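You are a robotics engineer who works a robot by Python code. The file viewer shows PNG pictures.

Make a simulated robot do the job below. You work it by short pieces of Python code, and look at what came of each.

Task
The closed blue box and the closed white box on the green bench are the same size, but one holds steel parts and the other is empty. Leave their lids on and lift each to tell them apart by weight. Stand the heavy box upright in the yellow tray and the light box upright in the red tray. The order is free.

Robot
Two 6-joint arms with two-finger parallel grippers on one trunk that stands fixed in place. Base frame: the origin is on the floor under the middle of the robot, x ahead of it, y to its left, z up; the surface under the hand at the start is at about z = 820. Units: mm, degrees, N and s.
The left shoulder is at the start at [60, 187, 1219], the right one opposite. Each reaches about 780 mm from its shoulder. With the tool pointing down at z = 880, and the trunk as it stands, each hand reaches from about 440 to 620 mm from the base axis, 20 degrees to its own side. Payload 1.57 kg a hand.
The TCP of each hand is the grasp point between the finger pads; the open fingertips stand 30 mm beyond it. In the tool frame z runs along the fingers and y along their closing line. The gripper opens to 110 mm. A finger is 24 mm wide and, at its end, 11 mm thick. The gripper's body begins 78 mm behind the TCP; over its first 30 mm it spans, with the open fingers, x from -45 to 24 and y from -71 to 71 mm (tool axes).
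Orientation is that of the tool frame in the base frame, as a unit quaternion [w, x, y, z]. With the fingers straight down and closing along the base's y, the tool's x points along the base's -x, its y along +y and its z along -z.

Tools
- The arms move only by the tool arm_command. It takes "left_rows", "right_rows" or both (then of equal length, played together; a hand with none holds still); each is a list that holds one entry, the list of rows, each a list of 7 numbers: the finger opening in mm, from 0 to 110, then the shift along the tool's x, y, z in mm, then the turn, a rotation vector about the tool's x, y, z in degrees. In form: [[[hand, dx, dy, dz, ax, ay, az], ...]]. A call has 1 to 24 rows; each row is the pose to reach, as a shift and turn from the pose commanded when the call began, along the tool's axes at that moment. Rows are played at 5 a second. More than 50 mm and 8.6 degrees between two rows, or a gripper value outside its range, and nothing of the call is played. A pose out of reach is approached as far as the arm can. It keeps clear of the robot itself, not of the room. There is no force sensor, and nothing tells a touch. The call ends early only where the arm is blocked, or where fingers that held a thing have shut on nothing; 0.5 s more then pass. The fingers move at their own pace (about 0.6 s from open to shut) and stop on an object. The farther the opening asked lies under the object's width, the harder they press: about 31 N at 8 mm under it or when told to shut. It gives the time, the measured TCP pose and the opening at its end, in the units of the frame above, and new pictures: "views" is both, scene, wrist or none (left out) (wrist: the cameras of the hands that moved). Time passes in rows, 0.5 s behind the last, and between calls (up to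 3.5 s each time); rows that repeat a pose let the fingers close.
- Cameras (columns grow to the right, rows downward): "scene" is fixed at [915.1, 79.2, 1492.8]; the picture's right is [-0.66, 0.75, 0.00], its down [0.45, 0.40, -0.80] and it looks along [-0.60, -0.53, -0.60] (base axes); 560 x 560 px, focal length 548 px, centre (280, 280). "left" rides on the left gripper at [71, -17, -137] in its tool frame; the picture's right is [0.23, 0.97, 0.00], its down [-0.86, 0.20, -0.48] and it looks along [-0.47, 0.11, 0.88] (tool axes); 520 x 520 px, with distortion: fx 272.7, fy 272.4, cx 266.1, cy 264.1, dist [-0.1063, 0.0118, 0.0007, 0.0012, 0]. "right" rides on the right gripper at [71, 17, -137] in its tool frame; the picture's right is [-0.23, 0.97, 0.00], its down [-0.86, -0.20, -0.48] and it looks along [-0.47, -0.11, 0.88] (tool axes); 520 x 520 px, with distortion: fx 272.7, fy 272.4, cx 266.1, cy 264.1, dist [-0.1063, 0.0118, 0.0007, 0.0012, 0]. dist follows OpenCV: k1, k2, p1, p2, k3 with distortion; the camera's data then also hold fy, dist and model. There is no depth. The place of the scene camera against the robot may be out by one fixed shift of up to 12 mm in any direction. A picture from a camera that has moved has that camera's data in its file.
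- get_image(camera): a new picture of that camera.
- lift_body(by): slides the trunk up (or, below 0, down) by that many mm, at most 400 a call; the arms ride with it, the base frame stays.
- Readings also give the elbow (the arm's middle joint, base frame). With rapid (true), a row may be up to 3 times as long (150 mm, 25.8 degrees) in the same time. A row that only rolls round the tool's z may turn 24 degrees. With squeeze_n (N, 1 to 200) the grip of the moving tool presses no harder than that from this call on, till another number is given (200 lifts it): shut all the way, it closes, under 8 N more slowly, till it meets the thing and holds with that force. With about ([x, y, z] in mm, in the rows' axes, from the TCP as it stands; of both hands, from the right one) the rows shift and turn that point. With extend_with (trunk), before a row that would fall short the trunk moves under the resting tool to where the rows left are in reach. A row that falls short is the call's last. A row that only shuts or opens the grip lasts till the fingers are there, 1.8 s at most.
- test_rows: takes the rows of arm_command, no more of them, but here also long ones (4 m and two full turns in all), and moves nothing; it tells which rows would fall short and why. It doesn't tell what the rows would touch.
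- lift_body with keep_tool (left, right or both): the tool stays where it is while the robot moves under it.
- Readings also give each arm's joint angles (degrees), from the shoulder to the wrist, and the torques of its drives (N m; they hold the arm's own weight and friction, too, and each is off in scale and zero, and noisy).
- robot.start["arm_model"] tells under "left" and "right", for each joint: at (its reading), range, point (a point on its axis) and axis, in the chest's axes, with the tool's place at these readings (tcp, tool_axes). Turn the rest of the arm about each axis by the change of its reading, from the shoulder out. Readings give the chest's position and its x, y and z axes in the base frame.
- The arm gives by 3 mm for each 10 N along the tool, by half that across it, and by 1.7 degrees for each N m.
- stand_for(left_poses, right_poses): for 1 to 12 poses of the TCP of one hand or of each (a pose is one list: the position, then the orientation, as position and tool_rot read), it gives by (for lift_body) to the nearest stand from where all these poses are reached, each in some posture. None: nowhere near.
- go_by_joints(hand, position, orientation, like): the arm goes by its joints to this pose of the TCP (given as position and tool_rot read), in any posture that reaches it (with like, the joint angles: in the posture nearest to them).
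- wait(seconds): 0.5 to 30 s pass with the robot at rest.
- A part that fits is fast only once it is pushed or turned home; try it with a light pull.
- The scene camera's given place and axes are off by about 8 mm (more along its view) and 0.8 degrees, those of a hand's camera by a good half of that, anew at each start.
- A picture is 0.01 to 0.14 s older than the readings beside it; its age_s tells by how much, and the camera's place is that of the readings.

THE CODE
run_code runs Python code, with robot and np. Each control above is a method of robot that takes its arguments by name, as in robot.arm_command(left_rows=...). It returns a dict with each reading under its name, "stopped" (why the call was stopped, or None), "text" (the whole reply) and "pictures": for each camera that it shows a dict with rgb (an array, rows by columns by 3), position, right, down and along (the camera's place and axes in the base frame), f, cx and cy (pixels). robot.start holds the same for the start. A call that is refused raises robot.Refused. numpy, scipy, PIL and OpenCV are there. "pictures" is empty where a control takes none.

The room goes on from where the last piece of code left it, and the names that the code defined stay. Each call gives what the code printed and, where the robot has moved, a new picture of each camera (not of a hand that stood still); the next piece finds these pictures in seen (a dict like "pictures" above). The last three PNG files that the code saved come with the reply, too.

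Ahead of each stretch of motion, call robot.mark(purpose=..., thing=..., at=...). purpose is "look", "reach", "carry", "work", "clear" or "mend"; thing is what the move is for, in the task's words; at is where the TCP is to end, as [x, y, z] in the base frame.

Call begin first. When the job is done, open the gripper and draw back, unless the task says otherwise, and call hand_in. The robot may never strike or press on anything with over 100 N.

Request:
begin()

```text
The code runs in /workdir/runs/start0.
t: 0.0
left_position: [403.6, -44.4, 1151.6]
left_tool_rot: [0.0, 0.0, 1.0, -0.001]
left_gripper_width: 110.1
left_joint angles: [-33.7, 28.6, 0.0, 82.2, 0.0, 69.2, 33.7]
left_joint torques: [-0.49, -11.15, 0.0, -4.25, -0.01, -0.1, -0.05]
left_elbow: [198.6, 94.2, 1452.3]
right_position: [171.3, -521.9, 1095.3]
right_tool_rot: [-0.001, 0.0, 1.0, 0.001]
right_gripper_width: 109.9
right_joint angles: [71.6, 21.4, 0.0, 108.0, 0.0, 50.6, -71.6]
right_joint torques: [-0.38, -8.84, -0.84, -3.51, 0.04, 0.02, -0.06]
right_elbow: [101.3, -315.5, 1473.9]
trunk travel left (down, up): [-747.0, 243.0]
chest position: [0.8, -2.2, 1217.5]
chest axes: [[1.0, 0.0004, -0.0005], [-0.0004, 1.0, 0.0016], [0.0005, -0.0016, 1.0]]
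at 0 s; pictures: scene, right, left
```

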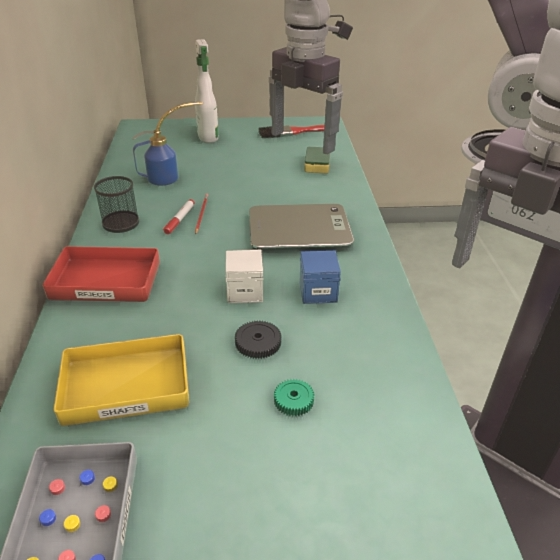

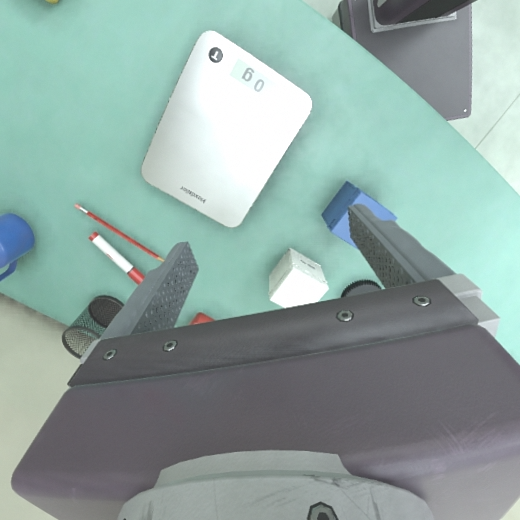

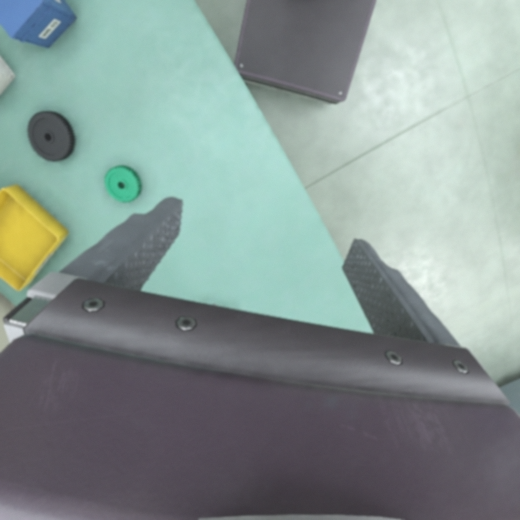

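```python
import numpy as np, cv2, json
from PIL import Image
s=robot.start
for k,v in s.items():
    if k not in('pictures',): print(k, v)
for c,p in s['pictures'].items():
    print(c,{k:v for k,v in p.items() if k!='rgb'})
sc=s['pictures']['scene']['rgb']
Image.fromarray(sc[220:440,30:370]).resize((1360,880),Image.LANCZOS).save('a.png')
Image.fromarray(s['pictures']['right']['rgb']).resize((1300,1300),Image.LANCZOS).save('b.png')
Image.fromarray(s['pictures']['left']['rgb']).resize((1300,1300),Image.LANCZOS).save('c.png')
print([m for m in dir(robot) if not m.startswith('_')])
```

```text
stopped None
text t: 0.0
left_position: [403.6, -44.4, 1151.6]
left_tool_rot: [0.0, 0.0, 1.0, -0.001]
left_gripper_width: 110.1
left_joint angles: [-33.7, 28.6, 0.0, 82.2, 0.0, 69.2, 33.7]
left_joint torques: [-0.49, -11.15, 0.0, -4.25, -0.01, -0.1, -0.05]
left_elbow: [198.6, 94.2, 1452.3]
right_position: [171.3, -521.9, 1095.3]
right_tool_rot: [-0.001, 0.0, 1.0, 0.001]
right_gripper_width: 109.9
right_joint angles: [71.6, 21.4, 0.0, 108.0, 0.0, 50.6, -71.6]
right_joint torques: [-0.38, -8.84, -0.84, -3.51, 0.04, 0.02, -0.06]
right_elbow: [101.3, -315.5, 1473.9]
trunk travel left (down, up): [-747.0, 243.0]
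chest position: [0.8, -2.2, 1217.5]
chest axes: [[1.0, 0.0004, -0.0005], [-0.0004, 1.0, 0.0016], [0.0005, -0.0016, 1.0]]
t 0.0
left_position [403.6, -44.4, 1151.6]
left_tool_rot [0.0, 0.0, 1.0, -0.001]
left_gripper_width 110.1
left_joint angles [-33.7, 28.6, 0.0, 82.2, 0.0, 69.2, 33.7]
left_joint torques [-0.49, -11.15, 0.0, -4.25, -0.01, -0.1, -0.05]
left_elbow [198.6, 94.2, 1452.3]
right_position [171.3, -521.9, 1095.3]
right_tool_rot [-0.001, 0.0, 1.0, 0.001]
right_gripper_width 109.9
right_joint angles [71.6, 21.4, 0.0, 108.0, 0.0, 50.6, -71.6]
right_joint torques [-0.38, -8.84, -0.84, -3.51, 0.04, 0.02, -0.06]
right_elbow [101.3, -315.5, 1473.9]
trunk travel left (down, up) [-747.0, 243.0]
chest position [0.8, -2.2, 1217.5]
chest axes [[1.0, 0.0004, -0.0005], [-0.0004, 1.0, 0.0016], [0.0005, -0.0016, 1.0]]
arm_model {'left': {'at': [-33.71, 28.65, 0.0, 82.17, 0.05, 69.16, 33.69], 'range': [[-129.0, 129.0], [-18.0, 155.0], [0.0, 0.0], [2.0, 147.0], [-164.0, 164.0], [-55.0, 115.0], [-172.0, 172.0]], 'point': [[59.5, 189.1, -99.9], [59.4, 189.3, 0.1], [93.6, 166.6, 75.3], [197.6, 97.4, 235.0], [270.0, 49.1, 237.7], [402.9, -39.6, 177.2], [403.0, -39.8, 107.2]], 'axis': [[-0.0005, 0.0016, 1.0], [0.5549, 0.8319, -0.0011], [0.0, 0.0, 0.0], [0.5549, 0.8319, -0.0011], [-0.7777, 0.5193, 0.3542], [0.5547, 0.832, -0.0018], [-0.0004, 0.0024, 1.0]], 'slides': [False, False, False, False, False, False, False], 'tcp': [403.0, -40.2, -65.8], 'tool_axes': [[-1.0, 0.0, -0.0004], [0.0, 1.0, -0.0024], [0.0004, -0.0024, -1.0]]}, 'right': {'at': [71.58, 21.37, 0.0, 107.96, -0.02, 50.64, -71.56], 'range': [[-129.0, 129.0], [-18.0, 155.0], [0.0, 0.0], [2.0, 147.0], [-164.0, 164.0], [-55.0, 115.0], [-172.0, 172.0]], 'point': [[59.5, -185.6, -99.3], [59.4, -185.4, 0.7], [69.3, -214.9, 80.5],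 [102.0, -313.3, 254.8], [128.4, -392.4, 229.8], [170.2, -518.0, 121.7], [170.2, -518.2, 51.7]], 'axis': [[0.0005, -0.0016, -1.0], [0.9487, 0.316, 0.0], [0.0, 0.0, 0.0], [0.9487, 0.316, 0.0], [0.2448, -0.7349, -0.6325], [0.9487, 0.3163, -0.0003], [0.0004, -0.0022, -1.0]], 'slides': [False, False, False, False, False, False, False], 'tcp': [170.3, -518.6, -121.3], 'tool_axes': [[-1.0, 0.0, -0.0004], [0.0, 1.0, -0.0022], [0.0004, -0.0022, -1.0]]}}
scene {'position': array([ 915.1,   79.2, 1492.8]), 'right': array([-0.6599,  0.7514,  0.    ]), 'down': array([ 0.4515,  0.3965, -0.7993]), 'along': array([-0.6006, -0.5275, -0.6009]), 'f': 547.7, 'cx': 280.0, 'cy': 280.0, 'age_s': 0.089}
right {'position': array([  99.2, -505.5, 1232.5]), 'right': array([2.263e-01, 9.740e-01, 9.000e-04]), 'down': array([ 0.8558, -0.1993,  0.4774]), 'along': array([ 0.4652, -0.1073, -0.8787]), 'f': 272.7, 'cx': 266.1, 'cy': 264.1, 'fy': 272.4, 'dist': array([-0.1063,  0.0118,  0.0007,  0.0012,  0.    ]), 'model': 'radial', 'age_s': 0.079}
left {'position': array([ 331. ,  -60.4, 1290.7]), 'right': array([-2.267e-01,  9.740e-01, -2.000e-04]), 'down': array([0.855 , 0.1991, 0.4788]), 'along': array([ 0.4663,  0.1084, -0.878 ]), 'f': 272.7, 'cx': 266.1, 'cy': 264.1, 'fy': 272.4, 'dist': array([-0.1063,  0.0118,  0.0007,  0.0012,  0.    ]), 'model': 'radial', 'age_s': 0.09}
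['Refused', 'start']
at 0 s; pictures: a.png, b.png, c.png
```

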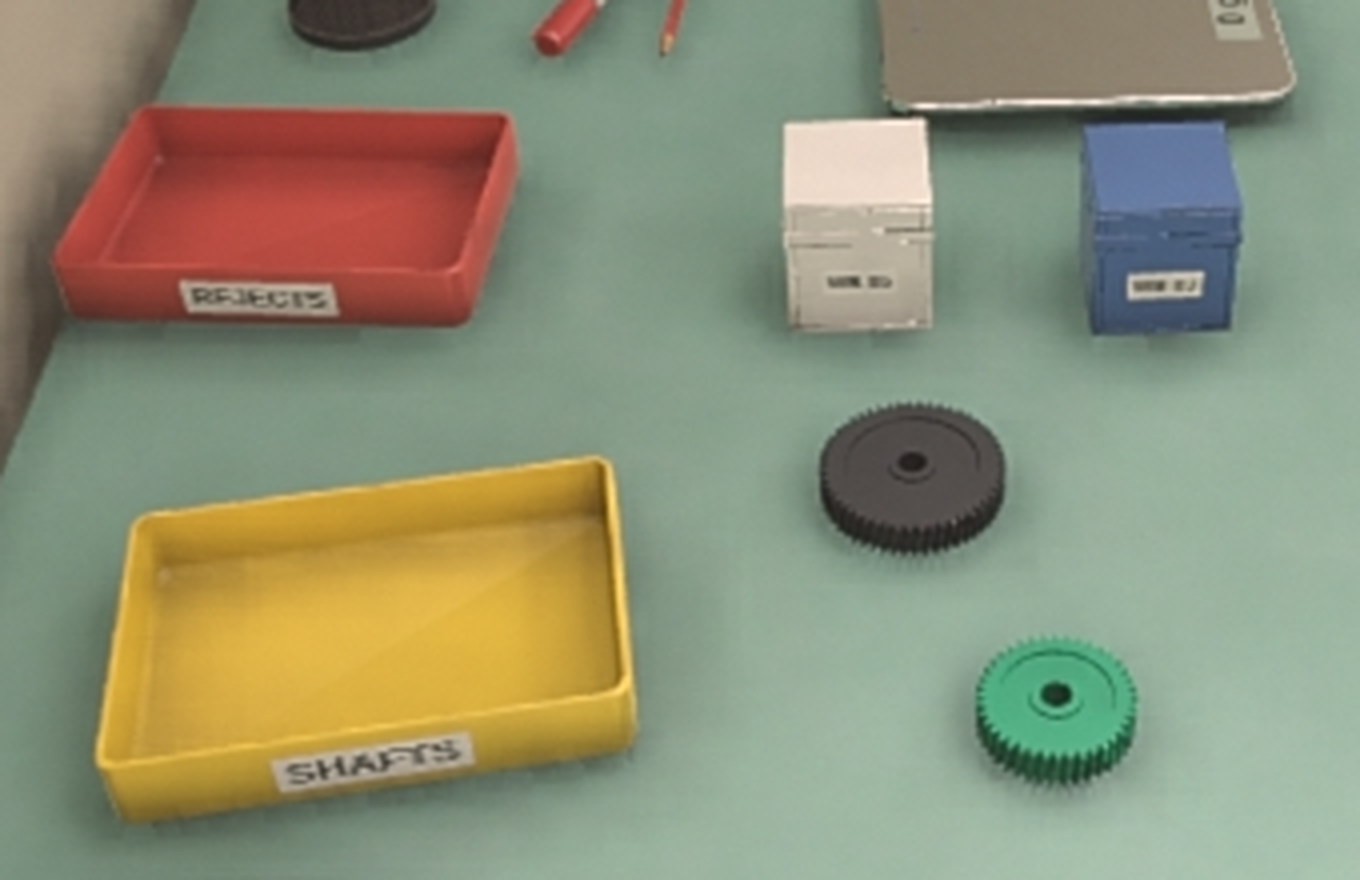

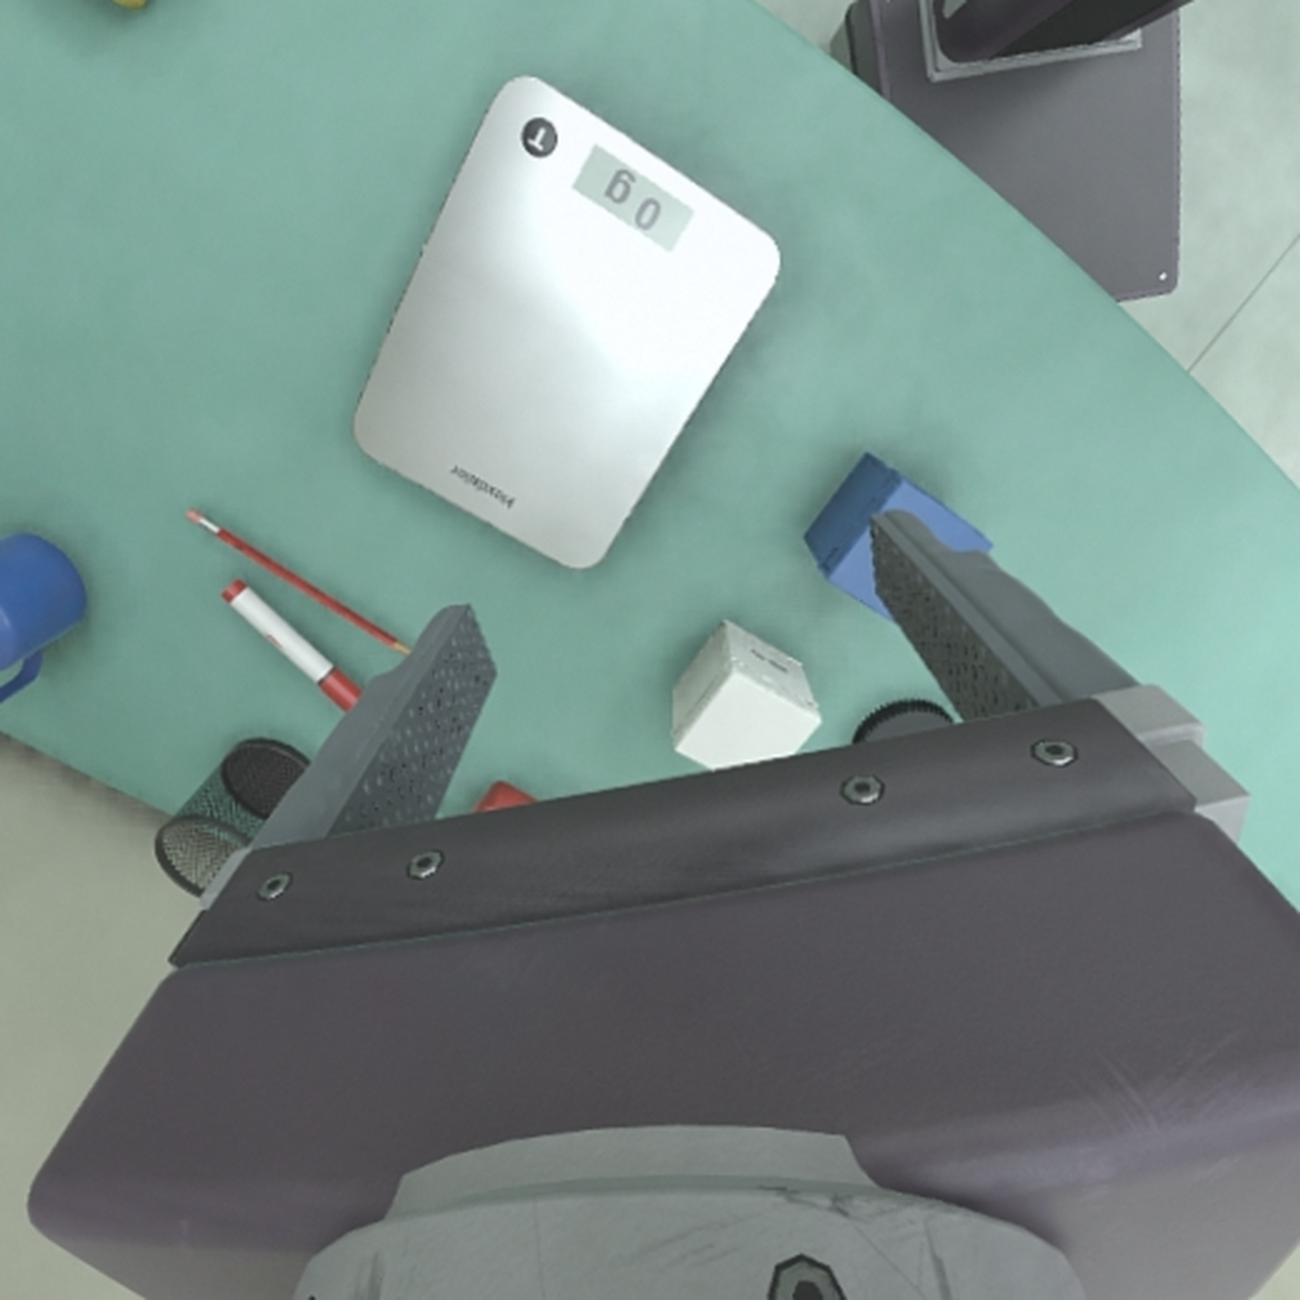

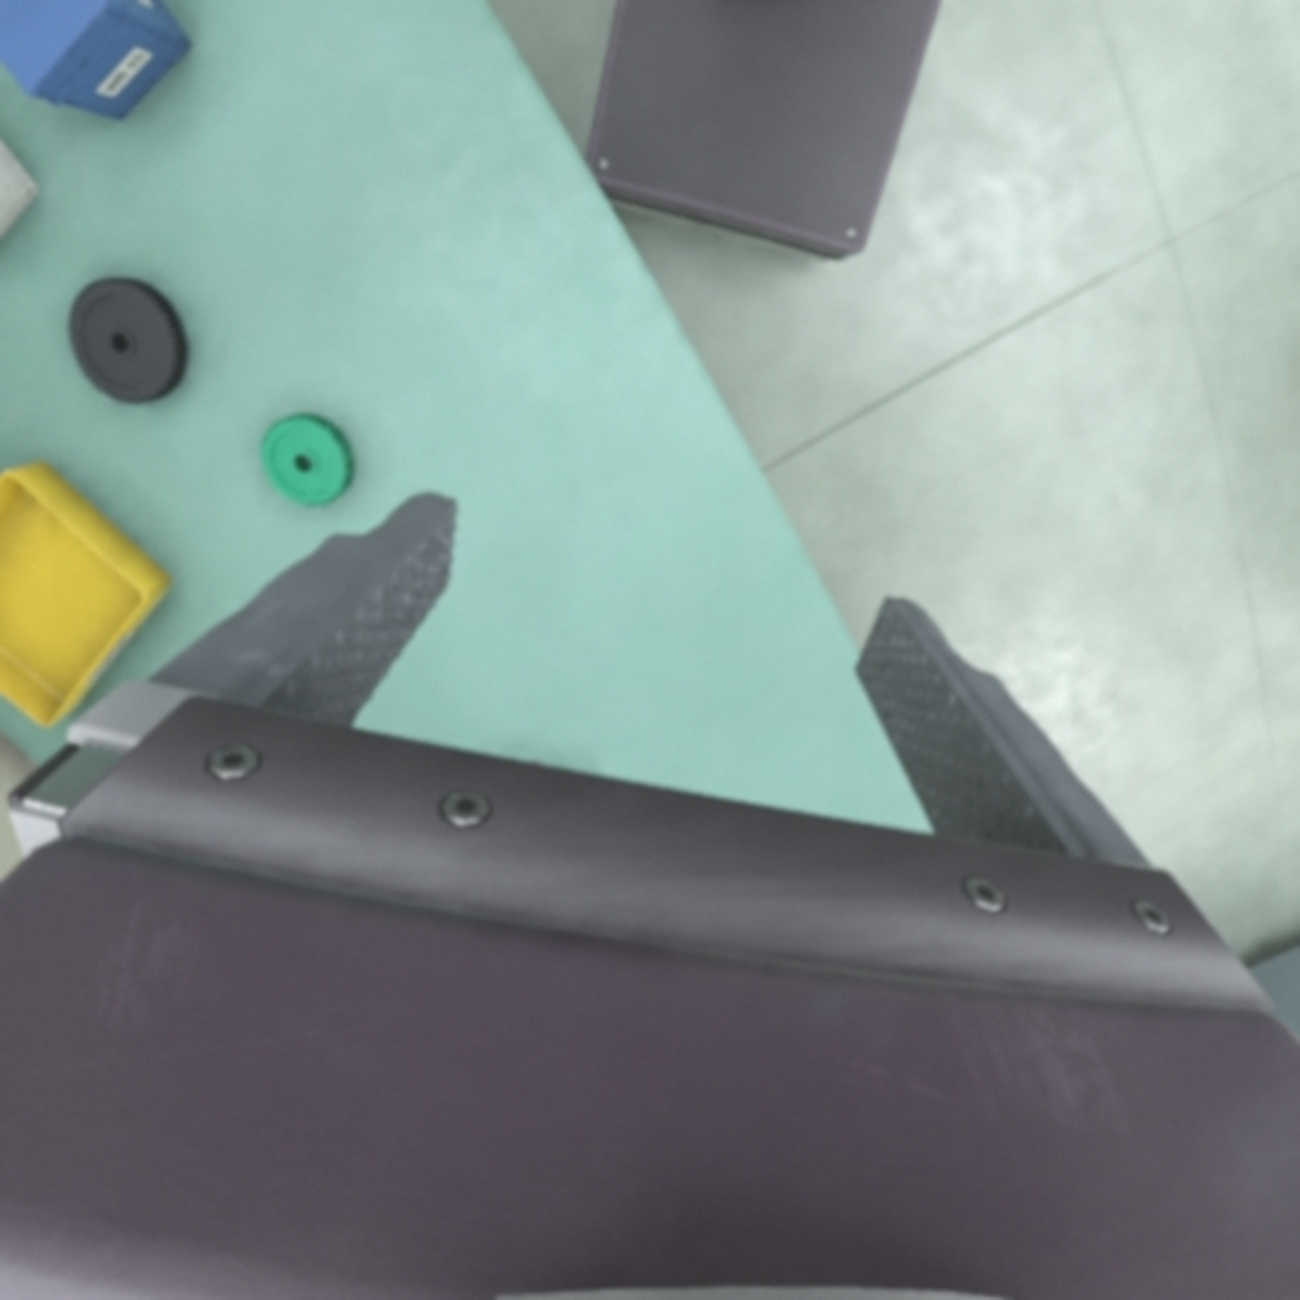

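```python
P0=s['pictures']
def crop(p,x0,y0,x1,y1,k,name,pts=None):
    im=np.array(Image.fromarray(p['rgb'][y0:y1,x0:x1]).resize(((x1-x0)*k,(y1-y0)*k),Image.BICUBIC))
    im=np.ascontiguousarray(im)
    st=10 if (x1-x0)<200 else 20
    for x in range((x0//st+1)*st,x1,st):
        X=int((x-x0+0.5)*k); cv2.line(im,(X,0),(X,8),(255,255,0),1); cv2.putText(im,str(x),(X-12,20),0,0.4,(255,255,0),1)
    for y in range((y0//st+1)*st,y1,st):
        Y=int((y-y0+0.5)*k); cv2.line(im,(0,Y),(8,Y),(255,255,0),1); cv2.putText(im,str(y),(10,Y+4),0,0.4,(255,255,0),1)
    if pts is not None:
        for u,v in pts: cv2.circle(im,(int((u-x0+0.5)*k),int((v-y0+0.5)*k)),3,(255,0,255),-1)
    Image.fromarray(im).save(name)
def ray(p,u,v):
    if 'dist' in p:
        K=np.array([[p['f'],0,p['cx']],[0,p['fy'],p['cy']],[0,0,1]])
        x,y=cv2.undistortPointsIter(np.array([[[u,v]]],float),K,np.array(p['dist']),None,None,(3,100,1e-9))[0,0]
    else: x,y=(u-p['cx'])/p['f'],(v-p['cy'])/p['f']
    d=p['along']+x*p['right']+y*p['down']; return np.array(p['position']),d/np.linalg.norm(d)
def onz(p,u,v,z):
    o,d=ray(p,u,v); return o+d*(z-o[2])/d[2]
def proj(p,X):
    X=np.atleast_2d(X)-p['position']; c=np.stack([X@p['right'],X@p['down'],X@p['along']],1)
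    if 'dist' in p:
        K=np.array([[p['f'],0,p['cx']],[0,p['fy'],p['cy']],[0,0,1]])
        return cv2.projectPoints(c,np.zeros(3),np.zeros(3),K,np.array(p['dist']))[0][:,0]
    return np.stack([p['cx']+p['f']*c[:,0]/c[:,2],p['cy']+p['f']*c[:,1]/c[:,2]],1)
def tri(obs):
    A=np.zeros((3,3));b=np.zeros(3);R=[]
    for p,u,v in obs:
        o,d=ray(p,u,v);M=np.eye(3)-np.outer(d,d);A+=M;b+=M@o;R.append((o,M))
    X=np.linalg.solve(A,b); return X,[round(float(np.linalg.norm(M@(X-o))),1) for o,M in R]
crop(P0['scene'],215,235,355,315,9,'a.png')
crop(P0['right'],255,170,410,320,8,'b.png')
crop(P0['left'],0,0,150,210,6,'c.png')
```

```text
at 0 s; pictures: a.png, b.png, c.png
```

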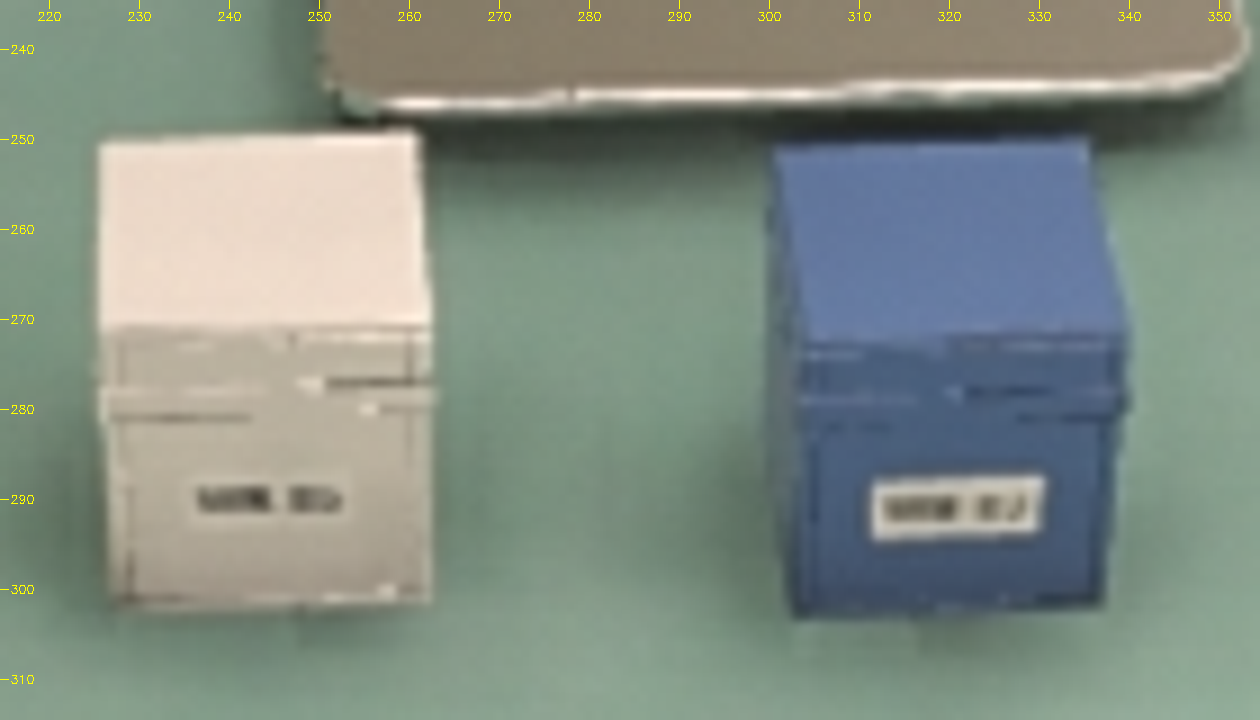

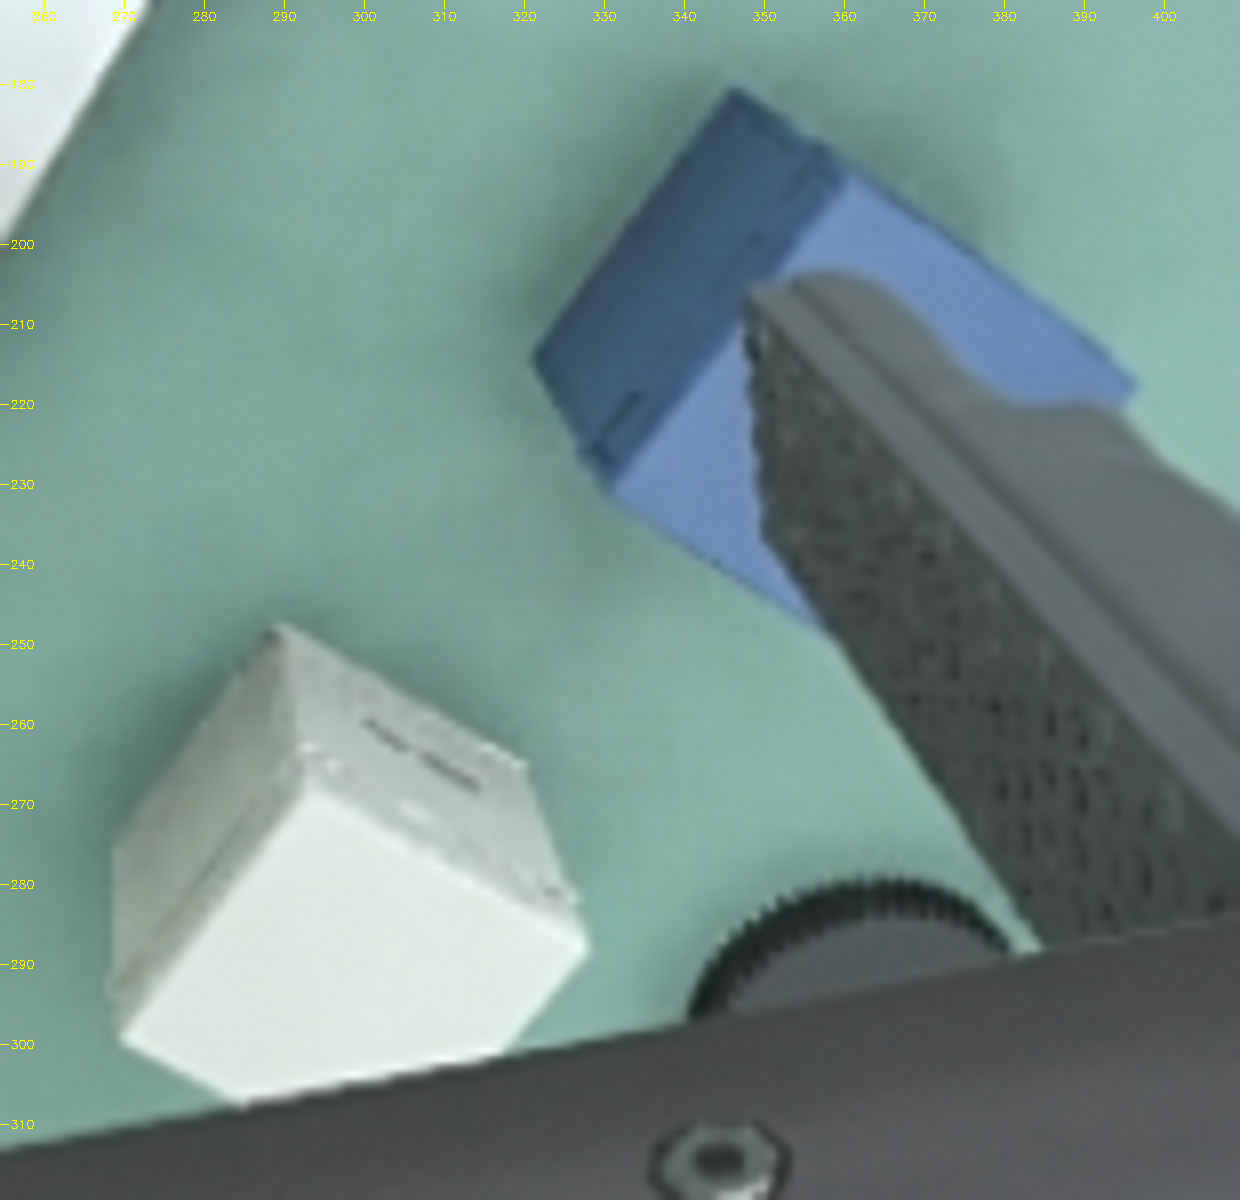

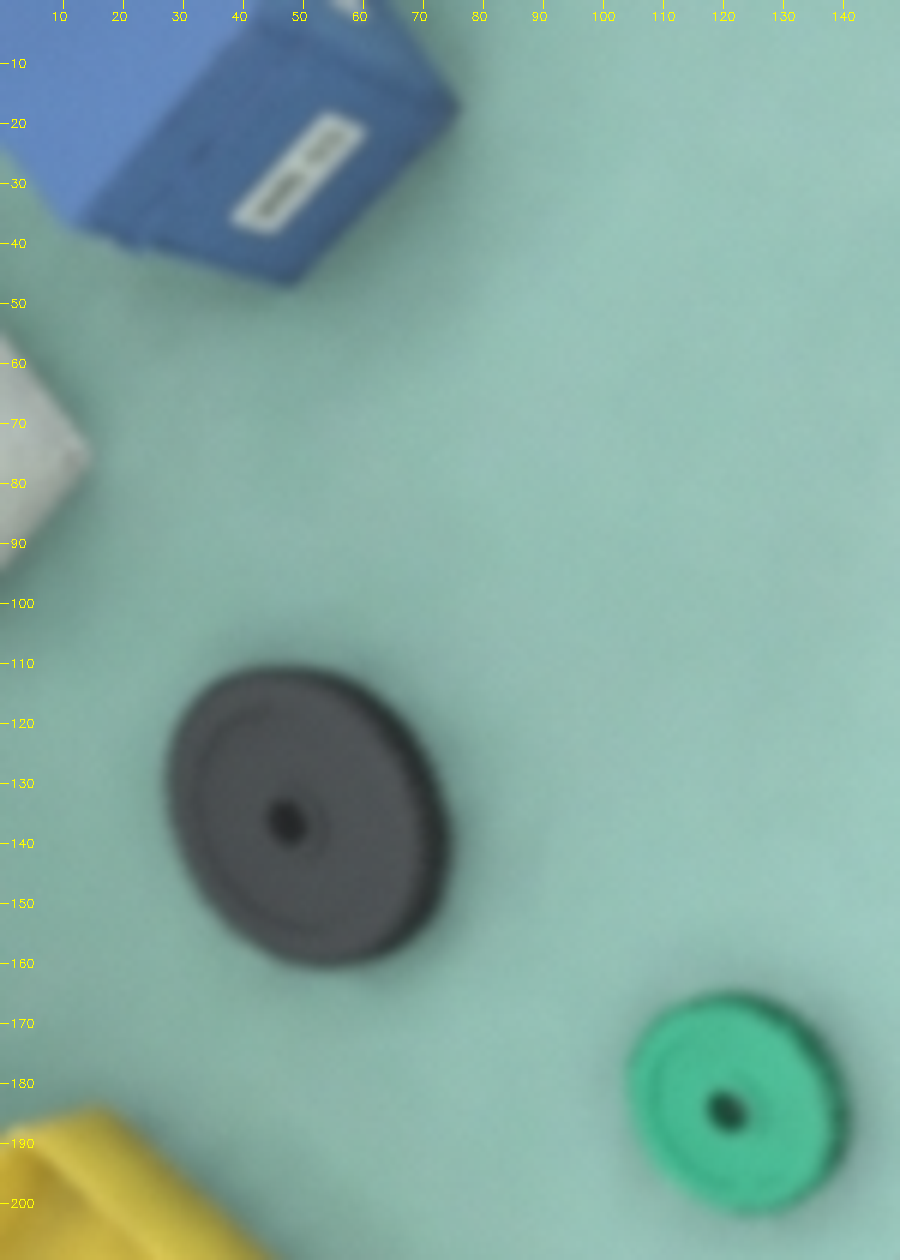

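```python
np.set_printoptions(precision=2,suppress=True,linewidth=150)
S,Rr,L=P0['scene'],P0['right'],P0['left']
D={'W fl':[(S,225.6,250.5),(Rr,269.5,299.3)],'W fr':[(S,260.8,249.2),(Rr,294,268)],'W nr':[(S,262.6,270.5),(Rr,328.3,287.3)],
'B fl':[(S,300.6,251),(Rr,331,230.7)],'B fr':[(S,335.7,250),(Rr,360.5,191.5)],'B nr':[(S,339.7,271.2),(Rr,396.7,217.3)],
'B nl':[(S,303.5,272),(L,10.5,37)],'B nlb':[(S,302.3,303.2),(L,48,47.3)],'B nrb':[(S,337.3,302),(L,76.5,17.5)],
'W nrb':[(S,262.5,301.5),(L,15,75.5)],'gear':[(S,257.6,335.2),(L,47.3,136.8)],'gg':[(S,293.6,393.2),(L,120.5,184.8)]}
for k,o in D.items(): print(k,*tri(o))
print('bottoms at 820')
for n,p,u,v in [('B frb',Rr,346.3,180.3),('B flb',Rr,320.8,214.3),('W frb',Rr,289.5,247.3),('W nrb',Rr,320.3,265),('W flb',Rr,268.7,275.7),('B nlb',L,48,47.3),('B nrb',L,76.5,17.5),('W nrb',L,15,75.5),('B nlb',S,302.3,303.2),('B nrb',S,337.3,302),('W nrb',S,262.5,301.5),('W nlb',S,226.7,302.3)]:
    print(n,onz(p,u,v,820))
crop(S,35,235,200,435,6,'a.png')
```

```text
W fl [ 332.46 -559.85  911.85] [8.1, 8.1]
W fr [ 286.2  -514.16  913.81] [5.9, 5.9]
W nr [ 330.1  -470.84  909.34] [4.5, 4.5]
B fl [ 241.41 -456.75  914.36] [3.0, 3.0]
B fr [ 196.97 -412.69  914.34] [1.3, 1.3]
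B nr [ 241.53 -368.91  909.98] [0.2, 0.2]
B nl [ 287.22 -411.99  906.87] [5.4, 5.4]
B nlb [ 287.43 -411.9   834.66] [5.3, 5.3]
B nrb [ 243.54 -363.12  837.9 ] [4.6, 4.6]
W nrb [ 333.5  -471.99  834.66] [5.1, 5.1]
gear [ 418.64 -404.96  849.78] [3.9, 3.9]
gg [ 475.18 -277.26  848.4 ] [2.3, 2.3]
bottoms at 820
B frb [ 205.28 -406.37  820.  ]
B flb [ 249.95 -451.63  820.  ]
W frb [ 295.34 -510.65  820.  ]
W nrb [ 340.58 -464.9   820.  ]
W flb [ 341.31 -556.68  820.  ]
B nlb [ 286.35 -416.28  820.  ]
B nrb [ 240.45 -369.33  820.  ]
W nrb [ 333.74 -478.19  820.  ]
B nlb [ 270.3  -429.69  820.  ]
B nrb [ 222.64 -380.98  820.  ]
W nrb [ 317.3  -491.09  820.  ]
W nlb [ 364.92 -541.59  820.  ]
at 0 s; pictures: a.png
```

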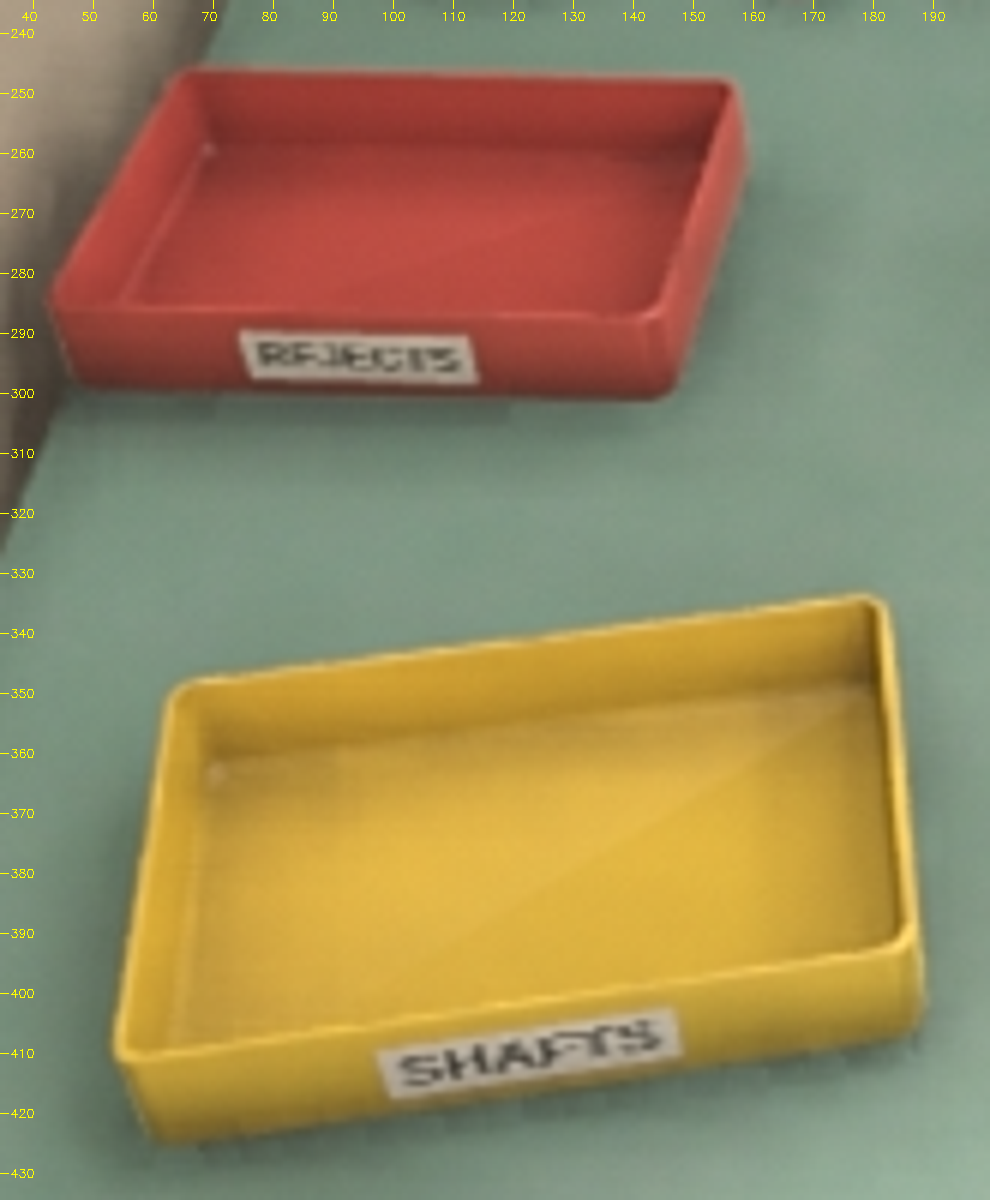

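```python
def tips(pos):
    return np.array([[pos[0]+dx,pos[1]+sg*dy,pos[2]-30] for sg in(-1,1) for dy in(55,66) for dx in(-12,12)])
pr=proj(S,tips(s['right_position']));pl=proj(S,tips(s['left_position']))
print(pr,pl)
crop(S,255,70,355,170,10,'a.png',pr)
crop(S,430,190,510,280,10,'b.png',pl)
crop(S,150,135,360,260,6,'c.png')
```

```text
[[282.98 145.43]
 [274.7  149.26]
 [278.71 143.92]
 [270.42 147.71]
 [328.48 161.53]
 [320.38 165.82]
 [333.32 163.24]
 [325.24 167.58]] [[463.17 270.92]
 [453.4  280.32]
 [454.4  267.25]
 [444.52 276.48]
 [560.61 311.64]
 [552.34 323.07]
 [571.45 316.17]
 [563.37 327.84]]
at 0 s; pictures: a.png, b.png, c.png
```

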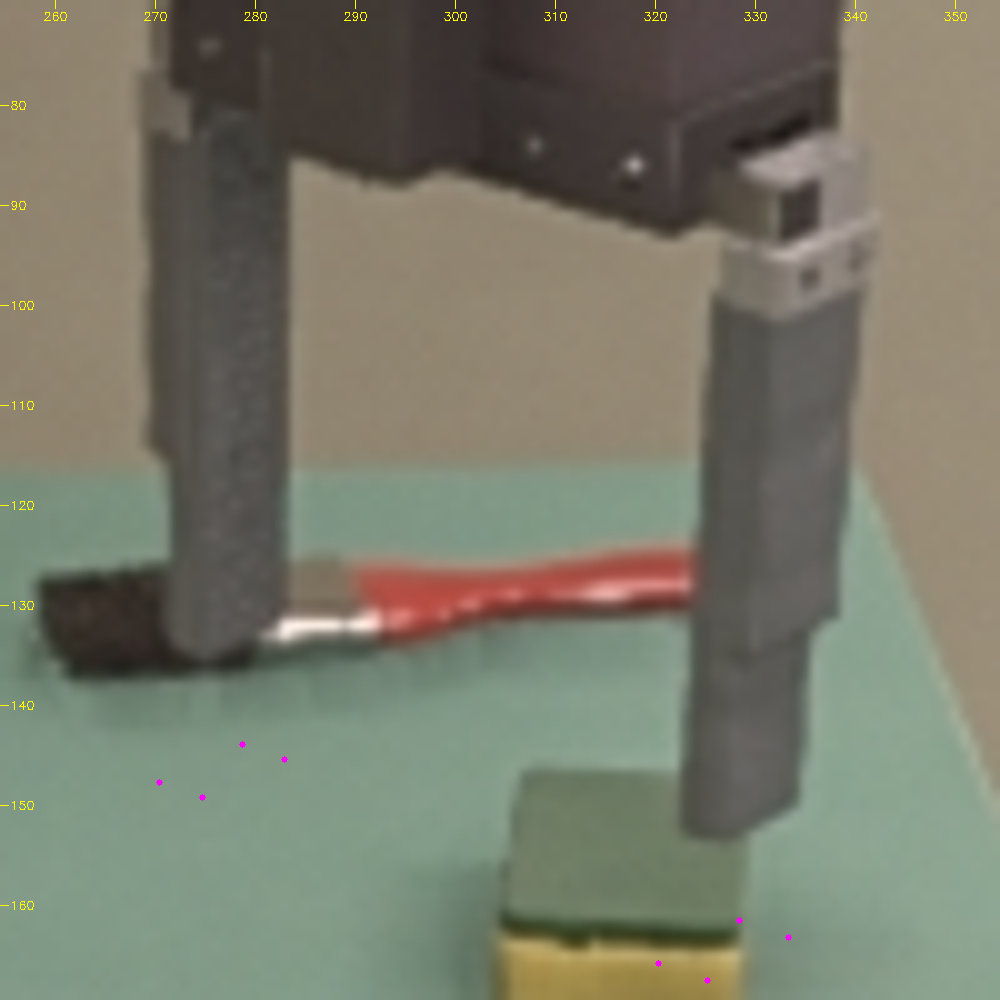

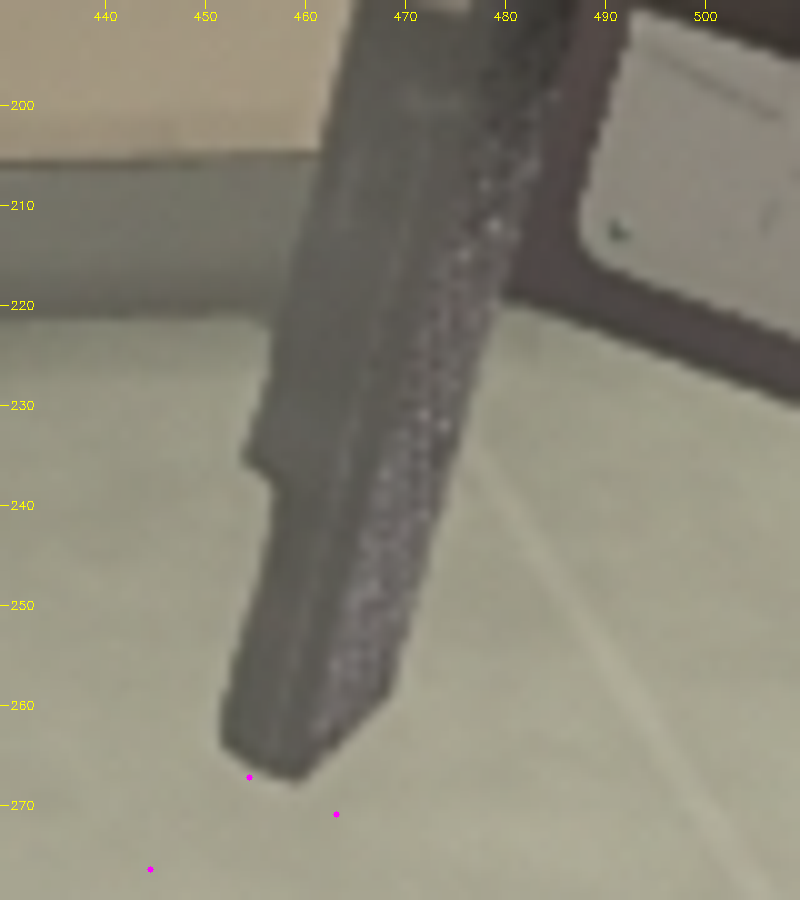

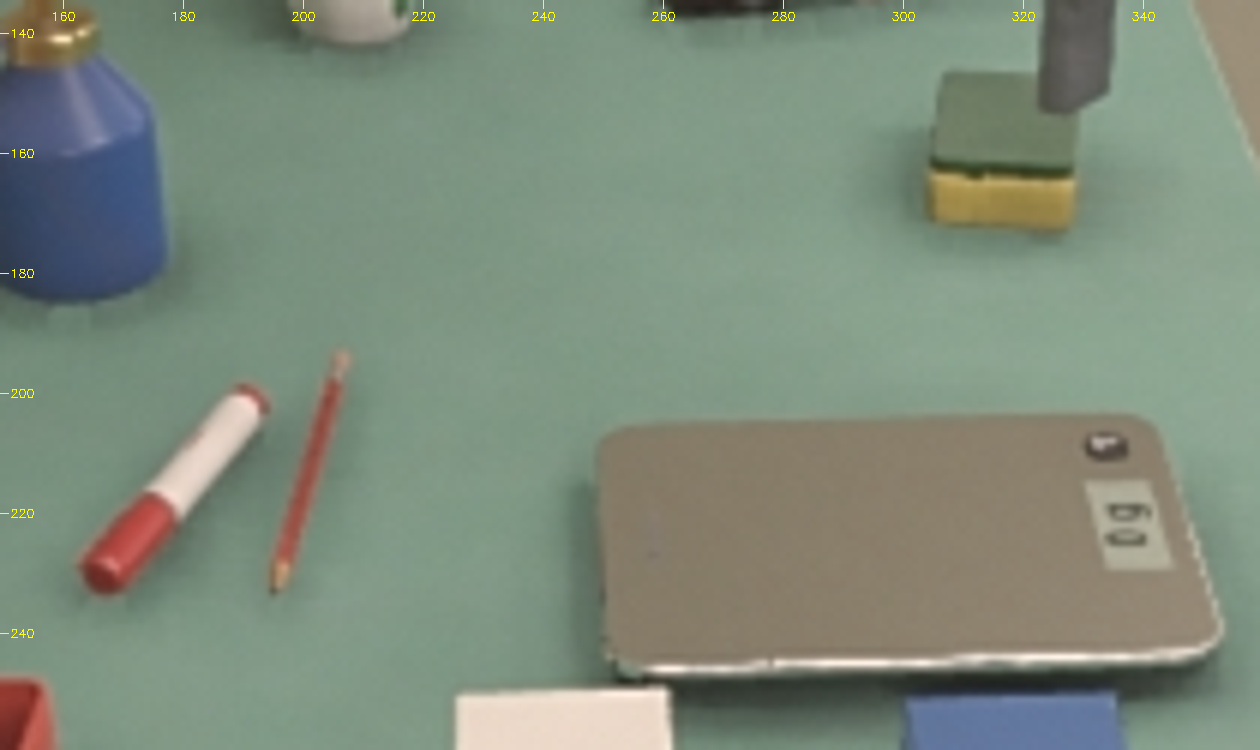

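```python
from scipy.spatial.transform import Rotation as Ro
from scipy.optimize import least_squares
def q2R(q): return Ro.from_quat([q[1],q[2],q[3],q[0]]).as_matrix()
def R2q(R):
    q=Ro.from_matrix(R).as_quat(); return [q[3],q[0],q[1],q[2]]
def corr(p,e):
    # e in camera axes: shift(3), rot deg(3)
    M=np.stack([p['right'],p['down'],p['along']],1)
    M2=M@Ro.from_rotvec(np.radians(e[3:6])).as_matrix()
    q=dict(p); q['position']=p['position']+M@e[:3]; q['right'],q['down'],q['along']=M2.T; return q
def boxpt(b,dims,name,zt):
    # b: x,y,yaw ; 'n' = +u (towards scene cam), 'r' = +v
    a=np.radians(b[2]);u=np.array([np.cos(a),np.sin(a),0]);v=np.array([-np.sin(a),np.cos(a),0])
    su=1 if name[0]=='n' else -1; sv=1 if name[1]=='r' else -1
    if len(name)==3: return np.array([b[0],b[1],zt])+su*u*(dims[0]/2-dims[3])+sv*v*(dims[1]/2-dims[3])
    return np.array([b[0],b[1],zt+dims[2]])+su*u*dims[0]/2+sv*v*dims[1]/2
rp=np.array(s['right_position']);lp=np.array(s['left_position'])
known=[('S',S,rp+[12,-55,-30],275.5,135.4),('S',S,rp+[-12,-55,-30],283.2,131.8),('S',S,rp+[12,66,-30],327,153.7),('S',S,rp+[-12,66,-30],334.4,149.7),('S',S,rp+[12,55,-30],322.4,152.2),
('S',S,lp+[12,-55,-30],459.3,268),('S',S,lp+[-12,-55,-30],468.5,258.8),('S',S,lp+[12,-66,-30],451,264),
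('R',Rr,rp+[-12,-55,-30],187.3,241.1),('R',Rr,rp+[12,-55,-30],198.3,267.5),('R',Rr,rp+[-12,55,-30],347.5,206),('R',Rr,rp+[12,55,-30],349.3,237),
('L',L,lp+[-12,-55,-30],182.3,199.5),('L',L,lp+[12,-55,-30],180.3,231.5),('L',L,lp+[-12,55,-30],354,238.3),('L',L,lp+[12,55,-30],342,266.7)]
print(proj(Rr,[k[2] for k in known[8:12]]),proj(L,[k[2] for k in known[12:]]))
bobs=[('S',S,'W','fl',225.6,250.5),('S',S,'W','fr',260.8,249.2),('S',S,'W','nr',262.6,270.5),('S',S,'W','nl',225.6,271.2),
('S',S,'B','fl',300.6,251),('S',S,'B','fr',335.7,250),('S',S,'B','nr',339.7,271.2),('S',S,'B','nl',303.5,272),
('R',Rr,'W','fl',269.5,299.3),('R',Rr,'W','fr',294,268),('R',Rr,'W','nr',328.3,287.3),('R',Rr,'B','fl',331,230.7),('R',Rr,'B','fr',360.5,191.5),('R',Rr,'B','nr',396.7,217.3),('L',L,'B','nl',10.5,37),
('R',Rr,'B','frb',346.3,180.3),('R',Rr,'B','flb',320.8,214.3),('R',Rr,'W','frb',289.5,247.3),('R',Rr,'W','nrb',320.3,265),('R',Rr,'W','flb',268.7,275.7),('L',L,'B','nlb',48,47.3),('L',L,'B','nrb',76.5,17.5),('L',L,'W','nrb',15,75.5),('S',S,'B','nlb',302.3,303.2),('S',S,'B','nrb',337.3,302),('S',S,'W','nrb',262.5,301.5),('S',S,'W','nlb',226.7,302.3)]
ties=[[('S',S,257.6,335.2),('L',L,47.3,136.8)],[('S',S,293.6,393.2),('L',L,120.5,184.8)],[('S',S,333.8,208.8),('R',Rr,215.3,54.3)],[('S',S,206.5,193.7),('R',Rr,75,204.7)],[('S',S,337.5,222),('R',Rr,252.7,78.7)]]
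def fit(x0=None):
    def res(x):
        E={'S':x[0:6],'R':x[6:12],'L':x[12:18]};B={'W':x[18:21],'B':x[21:24]};dims=x[24:28];zt=x[28]
        r=list(x[0:6]/[9,9,11,.6,.6,.6])+list(x[6:12]/[3,3,4,.35,.35,.35])+list(x[12:18]/[3,3,4,.35,.35,.35])+[(zt-820)/6]
        for c,p,X,u,v in known: r+=list((proj(corr(p,E[c]),X)[0]-[u,v])/(1.0 if c=='S' else 1.5))
        for c,p,b,n,u,v in bobs: r+=list((proj(corr(p,E[c]),boxpt(B[b],dims,n,zt))[0]-[u,v])/0.7)
        for t in ties:
            ob=[(corr(p,E[c]),u,v) for c,p,u,v in t];X,_=tri(ob)
            for p,u,v in ob: r+=list((proj(p,X)[0]-[u,v])/0.7)
        return np.array(r)
    if x0 is None: x0=np.r_[np.zeros(18),335,-515,45,243,-412,45,63,63,75,1,820]
    o=least_squares(res,x0); sd=np.sqrt(np.diag(np.linalg.inv(o.jac.T@o.jac)))
    x=o.x
    print('rms',np.sqrt(np.mean(o.fun**2)),'max',np.abs(o.fun).max());print('S',x[:6],'\nR',x[6:12],'\nL',x[12:18]);print('W',x[18:21],'B',x[21:24],'dims',x[24:28],'zt',x[28]);print('sd',sd[18:])
    return x
X=fit()
Sc=corr(S,X[:6]); zt=X[28]
for n,c in {'red':[(64,245.5),(158,247.5),(144.5,287.5),(41.5,285.7)],'yel':[(63.5,349),(182,333),(187,392),(53.5,411.5)]}.items():
    for h in(30,35,40):
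        p=np.array([onz(Sc,u,v,zt+h) for u,v in c]);print(n,h,p[:,:2].ravel(),p.mean(0),[round(float(np.linalg.norm(p[i]-p[i-1]))) for i in range(4)])
for u,v in[(46.5,299.5),(146.5,301.5),(59,425.5),(188.5,407)]: print(onz(Sc,u,v,zt))
```

```text
[[183.29 243.23]
 [195.36 273.02]
 [346.57 207.34]
 [349.93 241.09]] [[185.67 206.72]
 [182.33 240.09]
 [347.34 242.15]
 [335.4  271.73]]
rms 0.599837957191901 max 2.4087494601196355
S [-7.92  4.14 13.49 -1.    0.47 -0.33] 
R [-1.34  2.61 -5.16 -0.04 -0.02 -0.12] 
L [-2.57  2.69  9.63 -0.1   0.4  -0.06]
W [ 342.66 -512.03   44.94] B [ 250.96 -406.9    44.86] dims [64.53 64.92 72.25 -0.1 ] zt 821.6141209003359
sd [1.19 1.18 0.56 1.05 0.96 0.46 0.73 0.61 0.89 0.37 1.62]
red 30 [ 506.98 -859.21  385.04 -712.67  483.6  -629.39  605.73 -773.93] [ 495.34 -743.8   851.61] [130, 191, 129, 189]
red 35 [ 510.22 -851.85  389.24 -706.48  487.02 -623.85  608.18 -767.24] [ 498.66 -737.36  856.61] [129, 189, 128, 188]
red 40 [ 513.45 -844.49  393.44 -700.28  490.44 -618.32  610.62 -760.56] [ 501.99 -730.91  861.61] [128, 188, 127, 186]
yel 30 [ 668.01 -599.39  517.59 -486.25  595.98 -384.45  745.58 -499.2 ] [ 631.79 -492.32  851.61] [127, 188, 128, 189]
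yel 35 [ 669.96 -594.09  520.74 -481.85  598.51 -380.86  746.92 -494.7 ] [ 634.03 -487.88  856.61] [126, 187, 127, 187]
yel 40 [ 671.92 -588.79  523.88 -477.45  601.03 -377.27  748.26 -490.2 ] [ 636.27 -483.43  861.61] [125, 185, 126, 186]
[ 606.57 -769.5   821.61]
[ 486.58 -626.44  821.61]
[ 745.9  -497.44  821.61]
[ 598.7  -382.24  821.61]
at 0 s; pictures: none, as the robot has not moved
```

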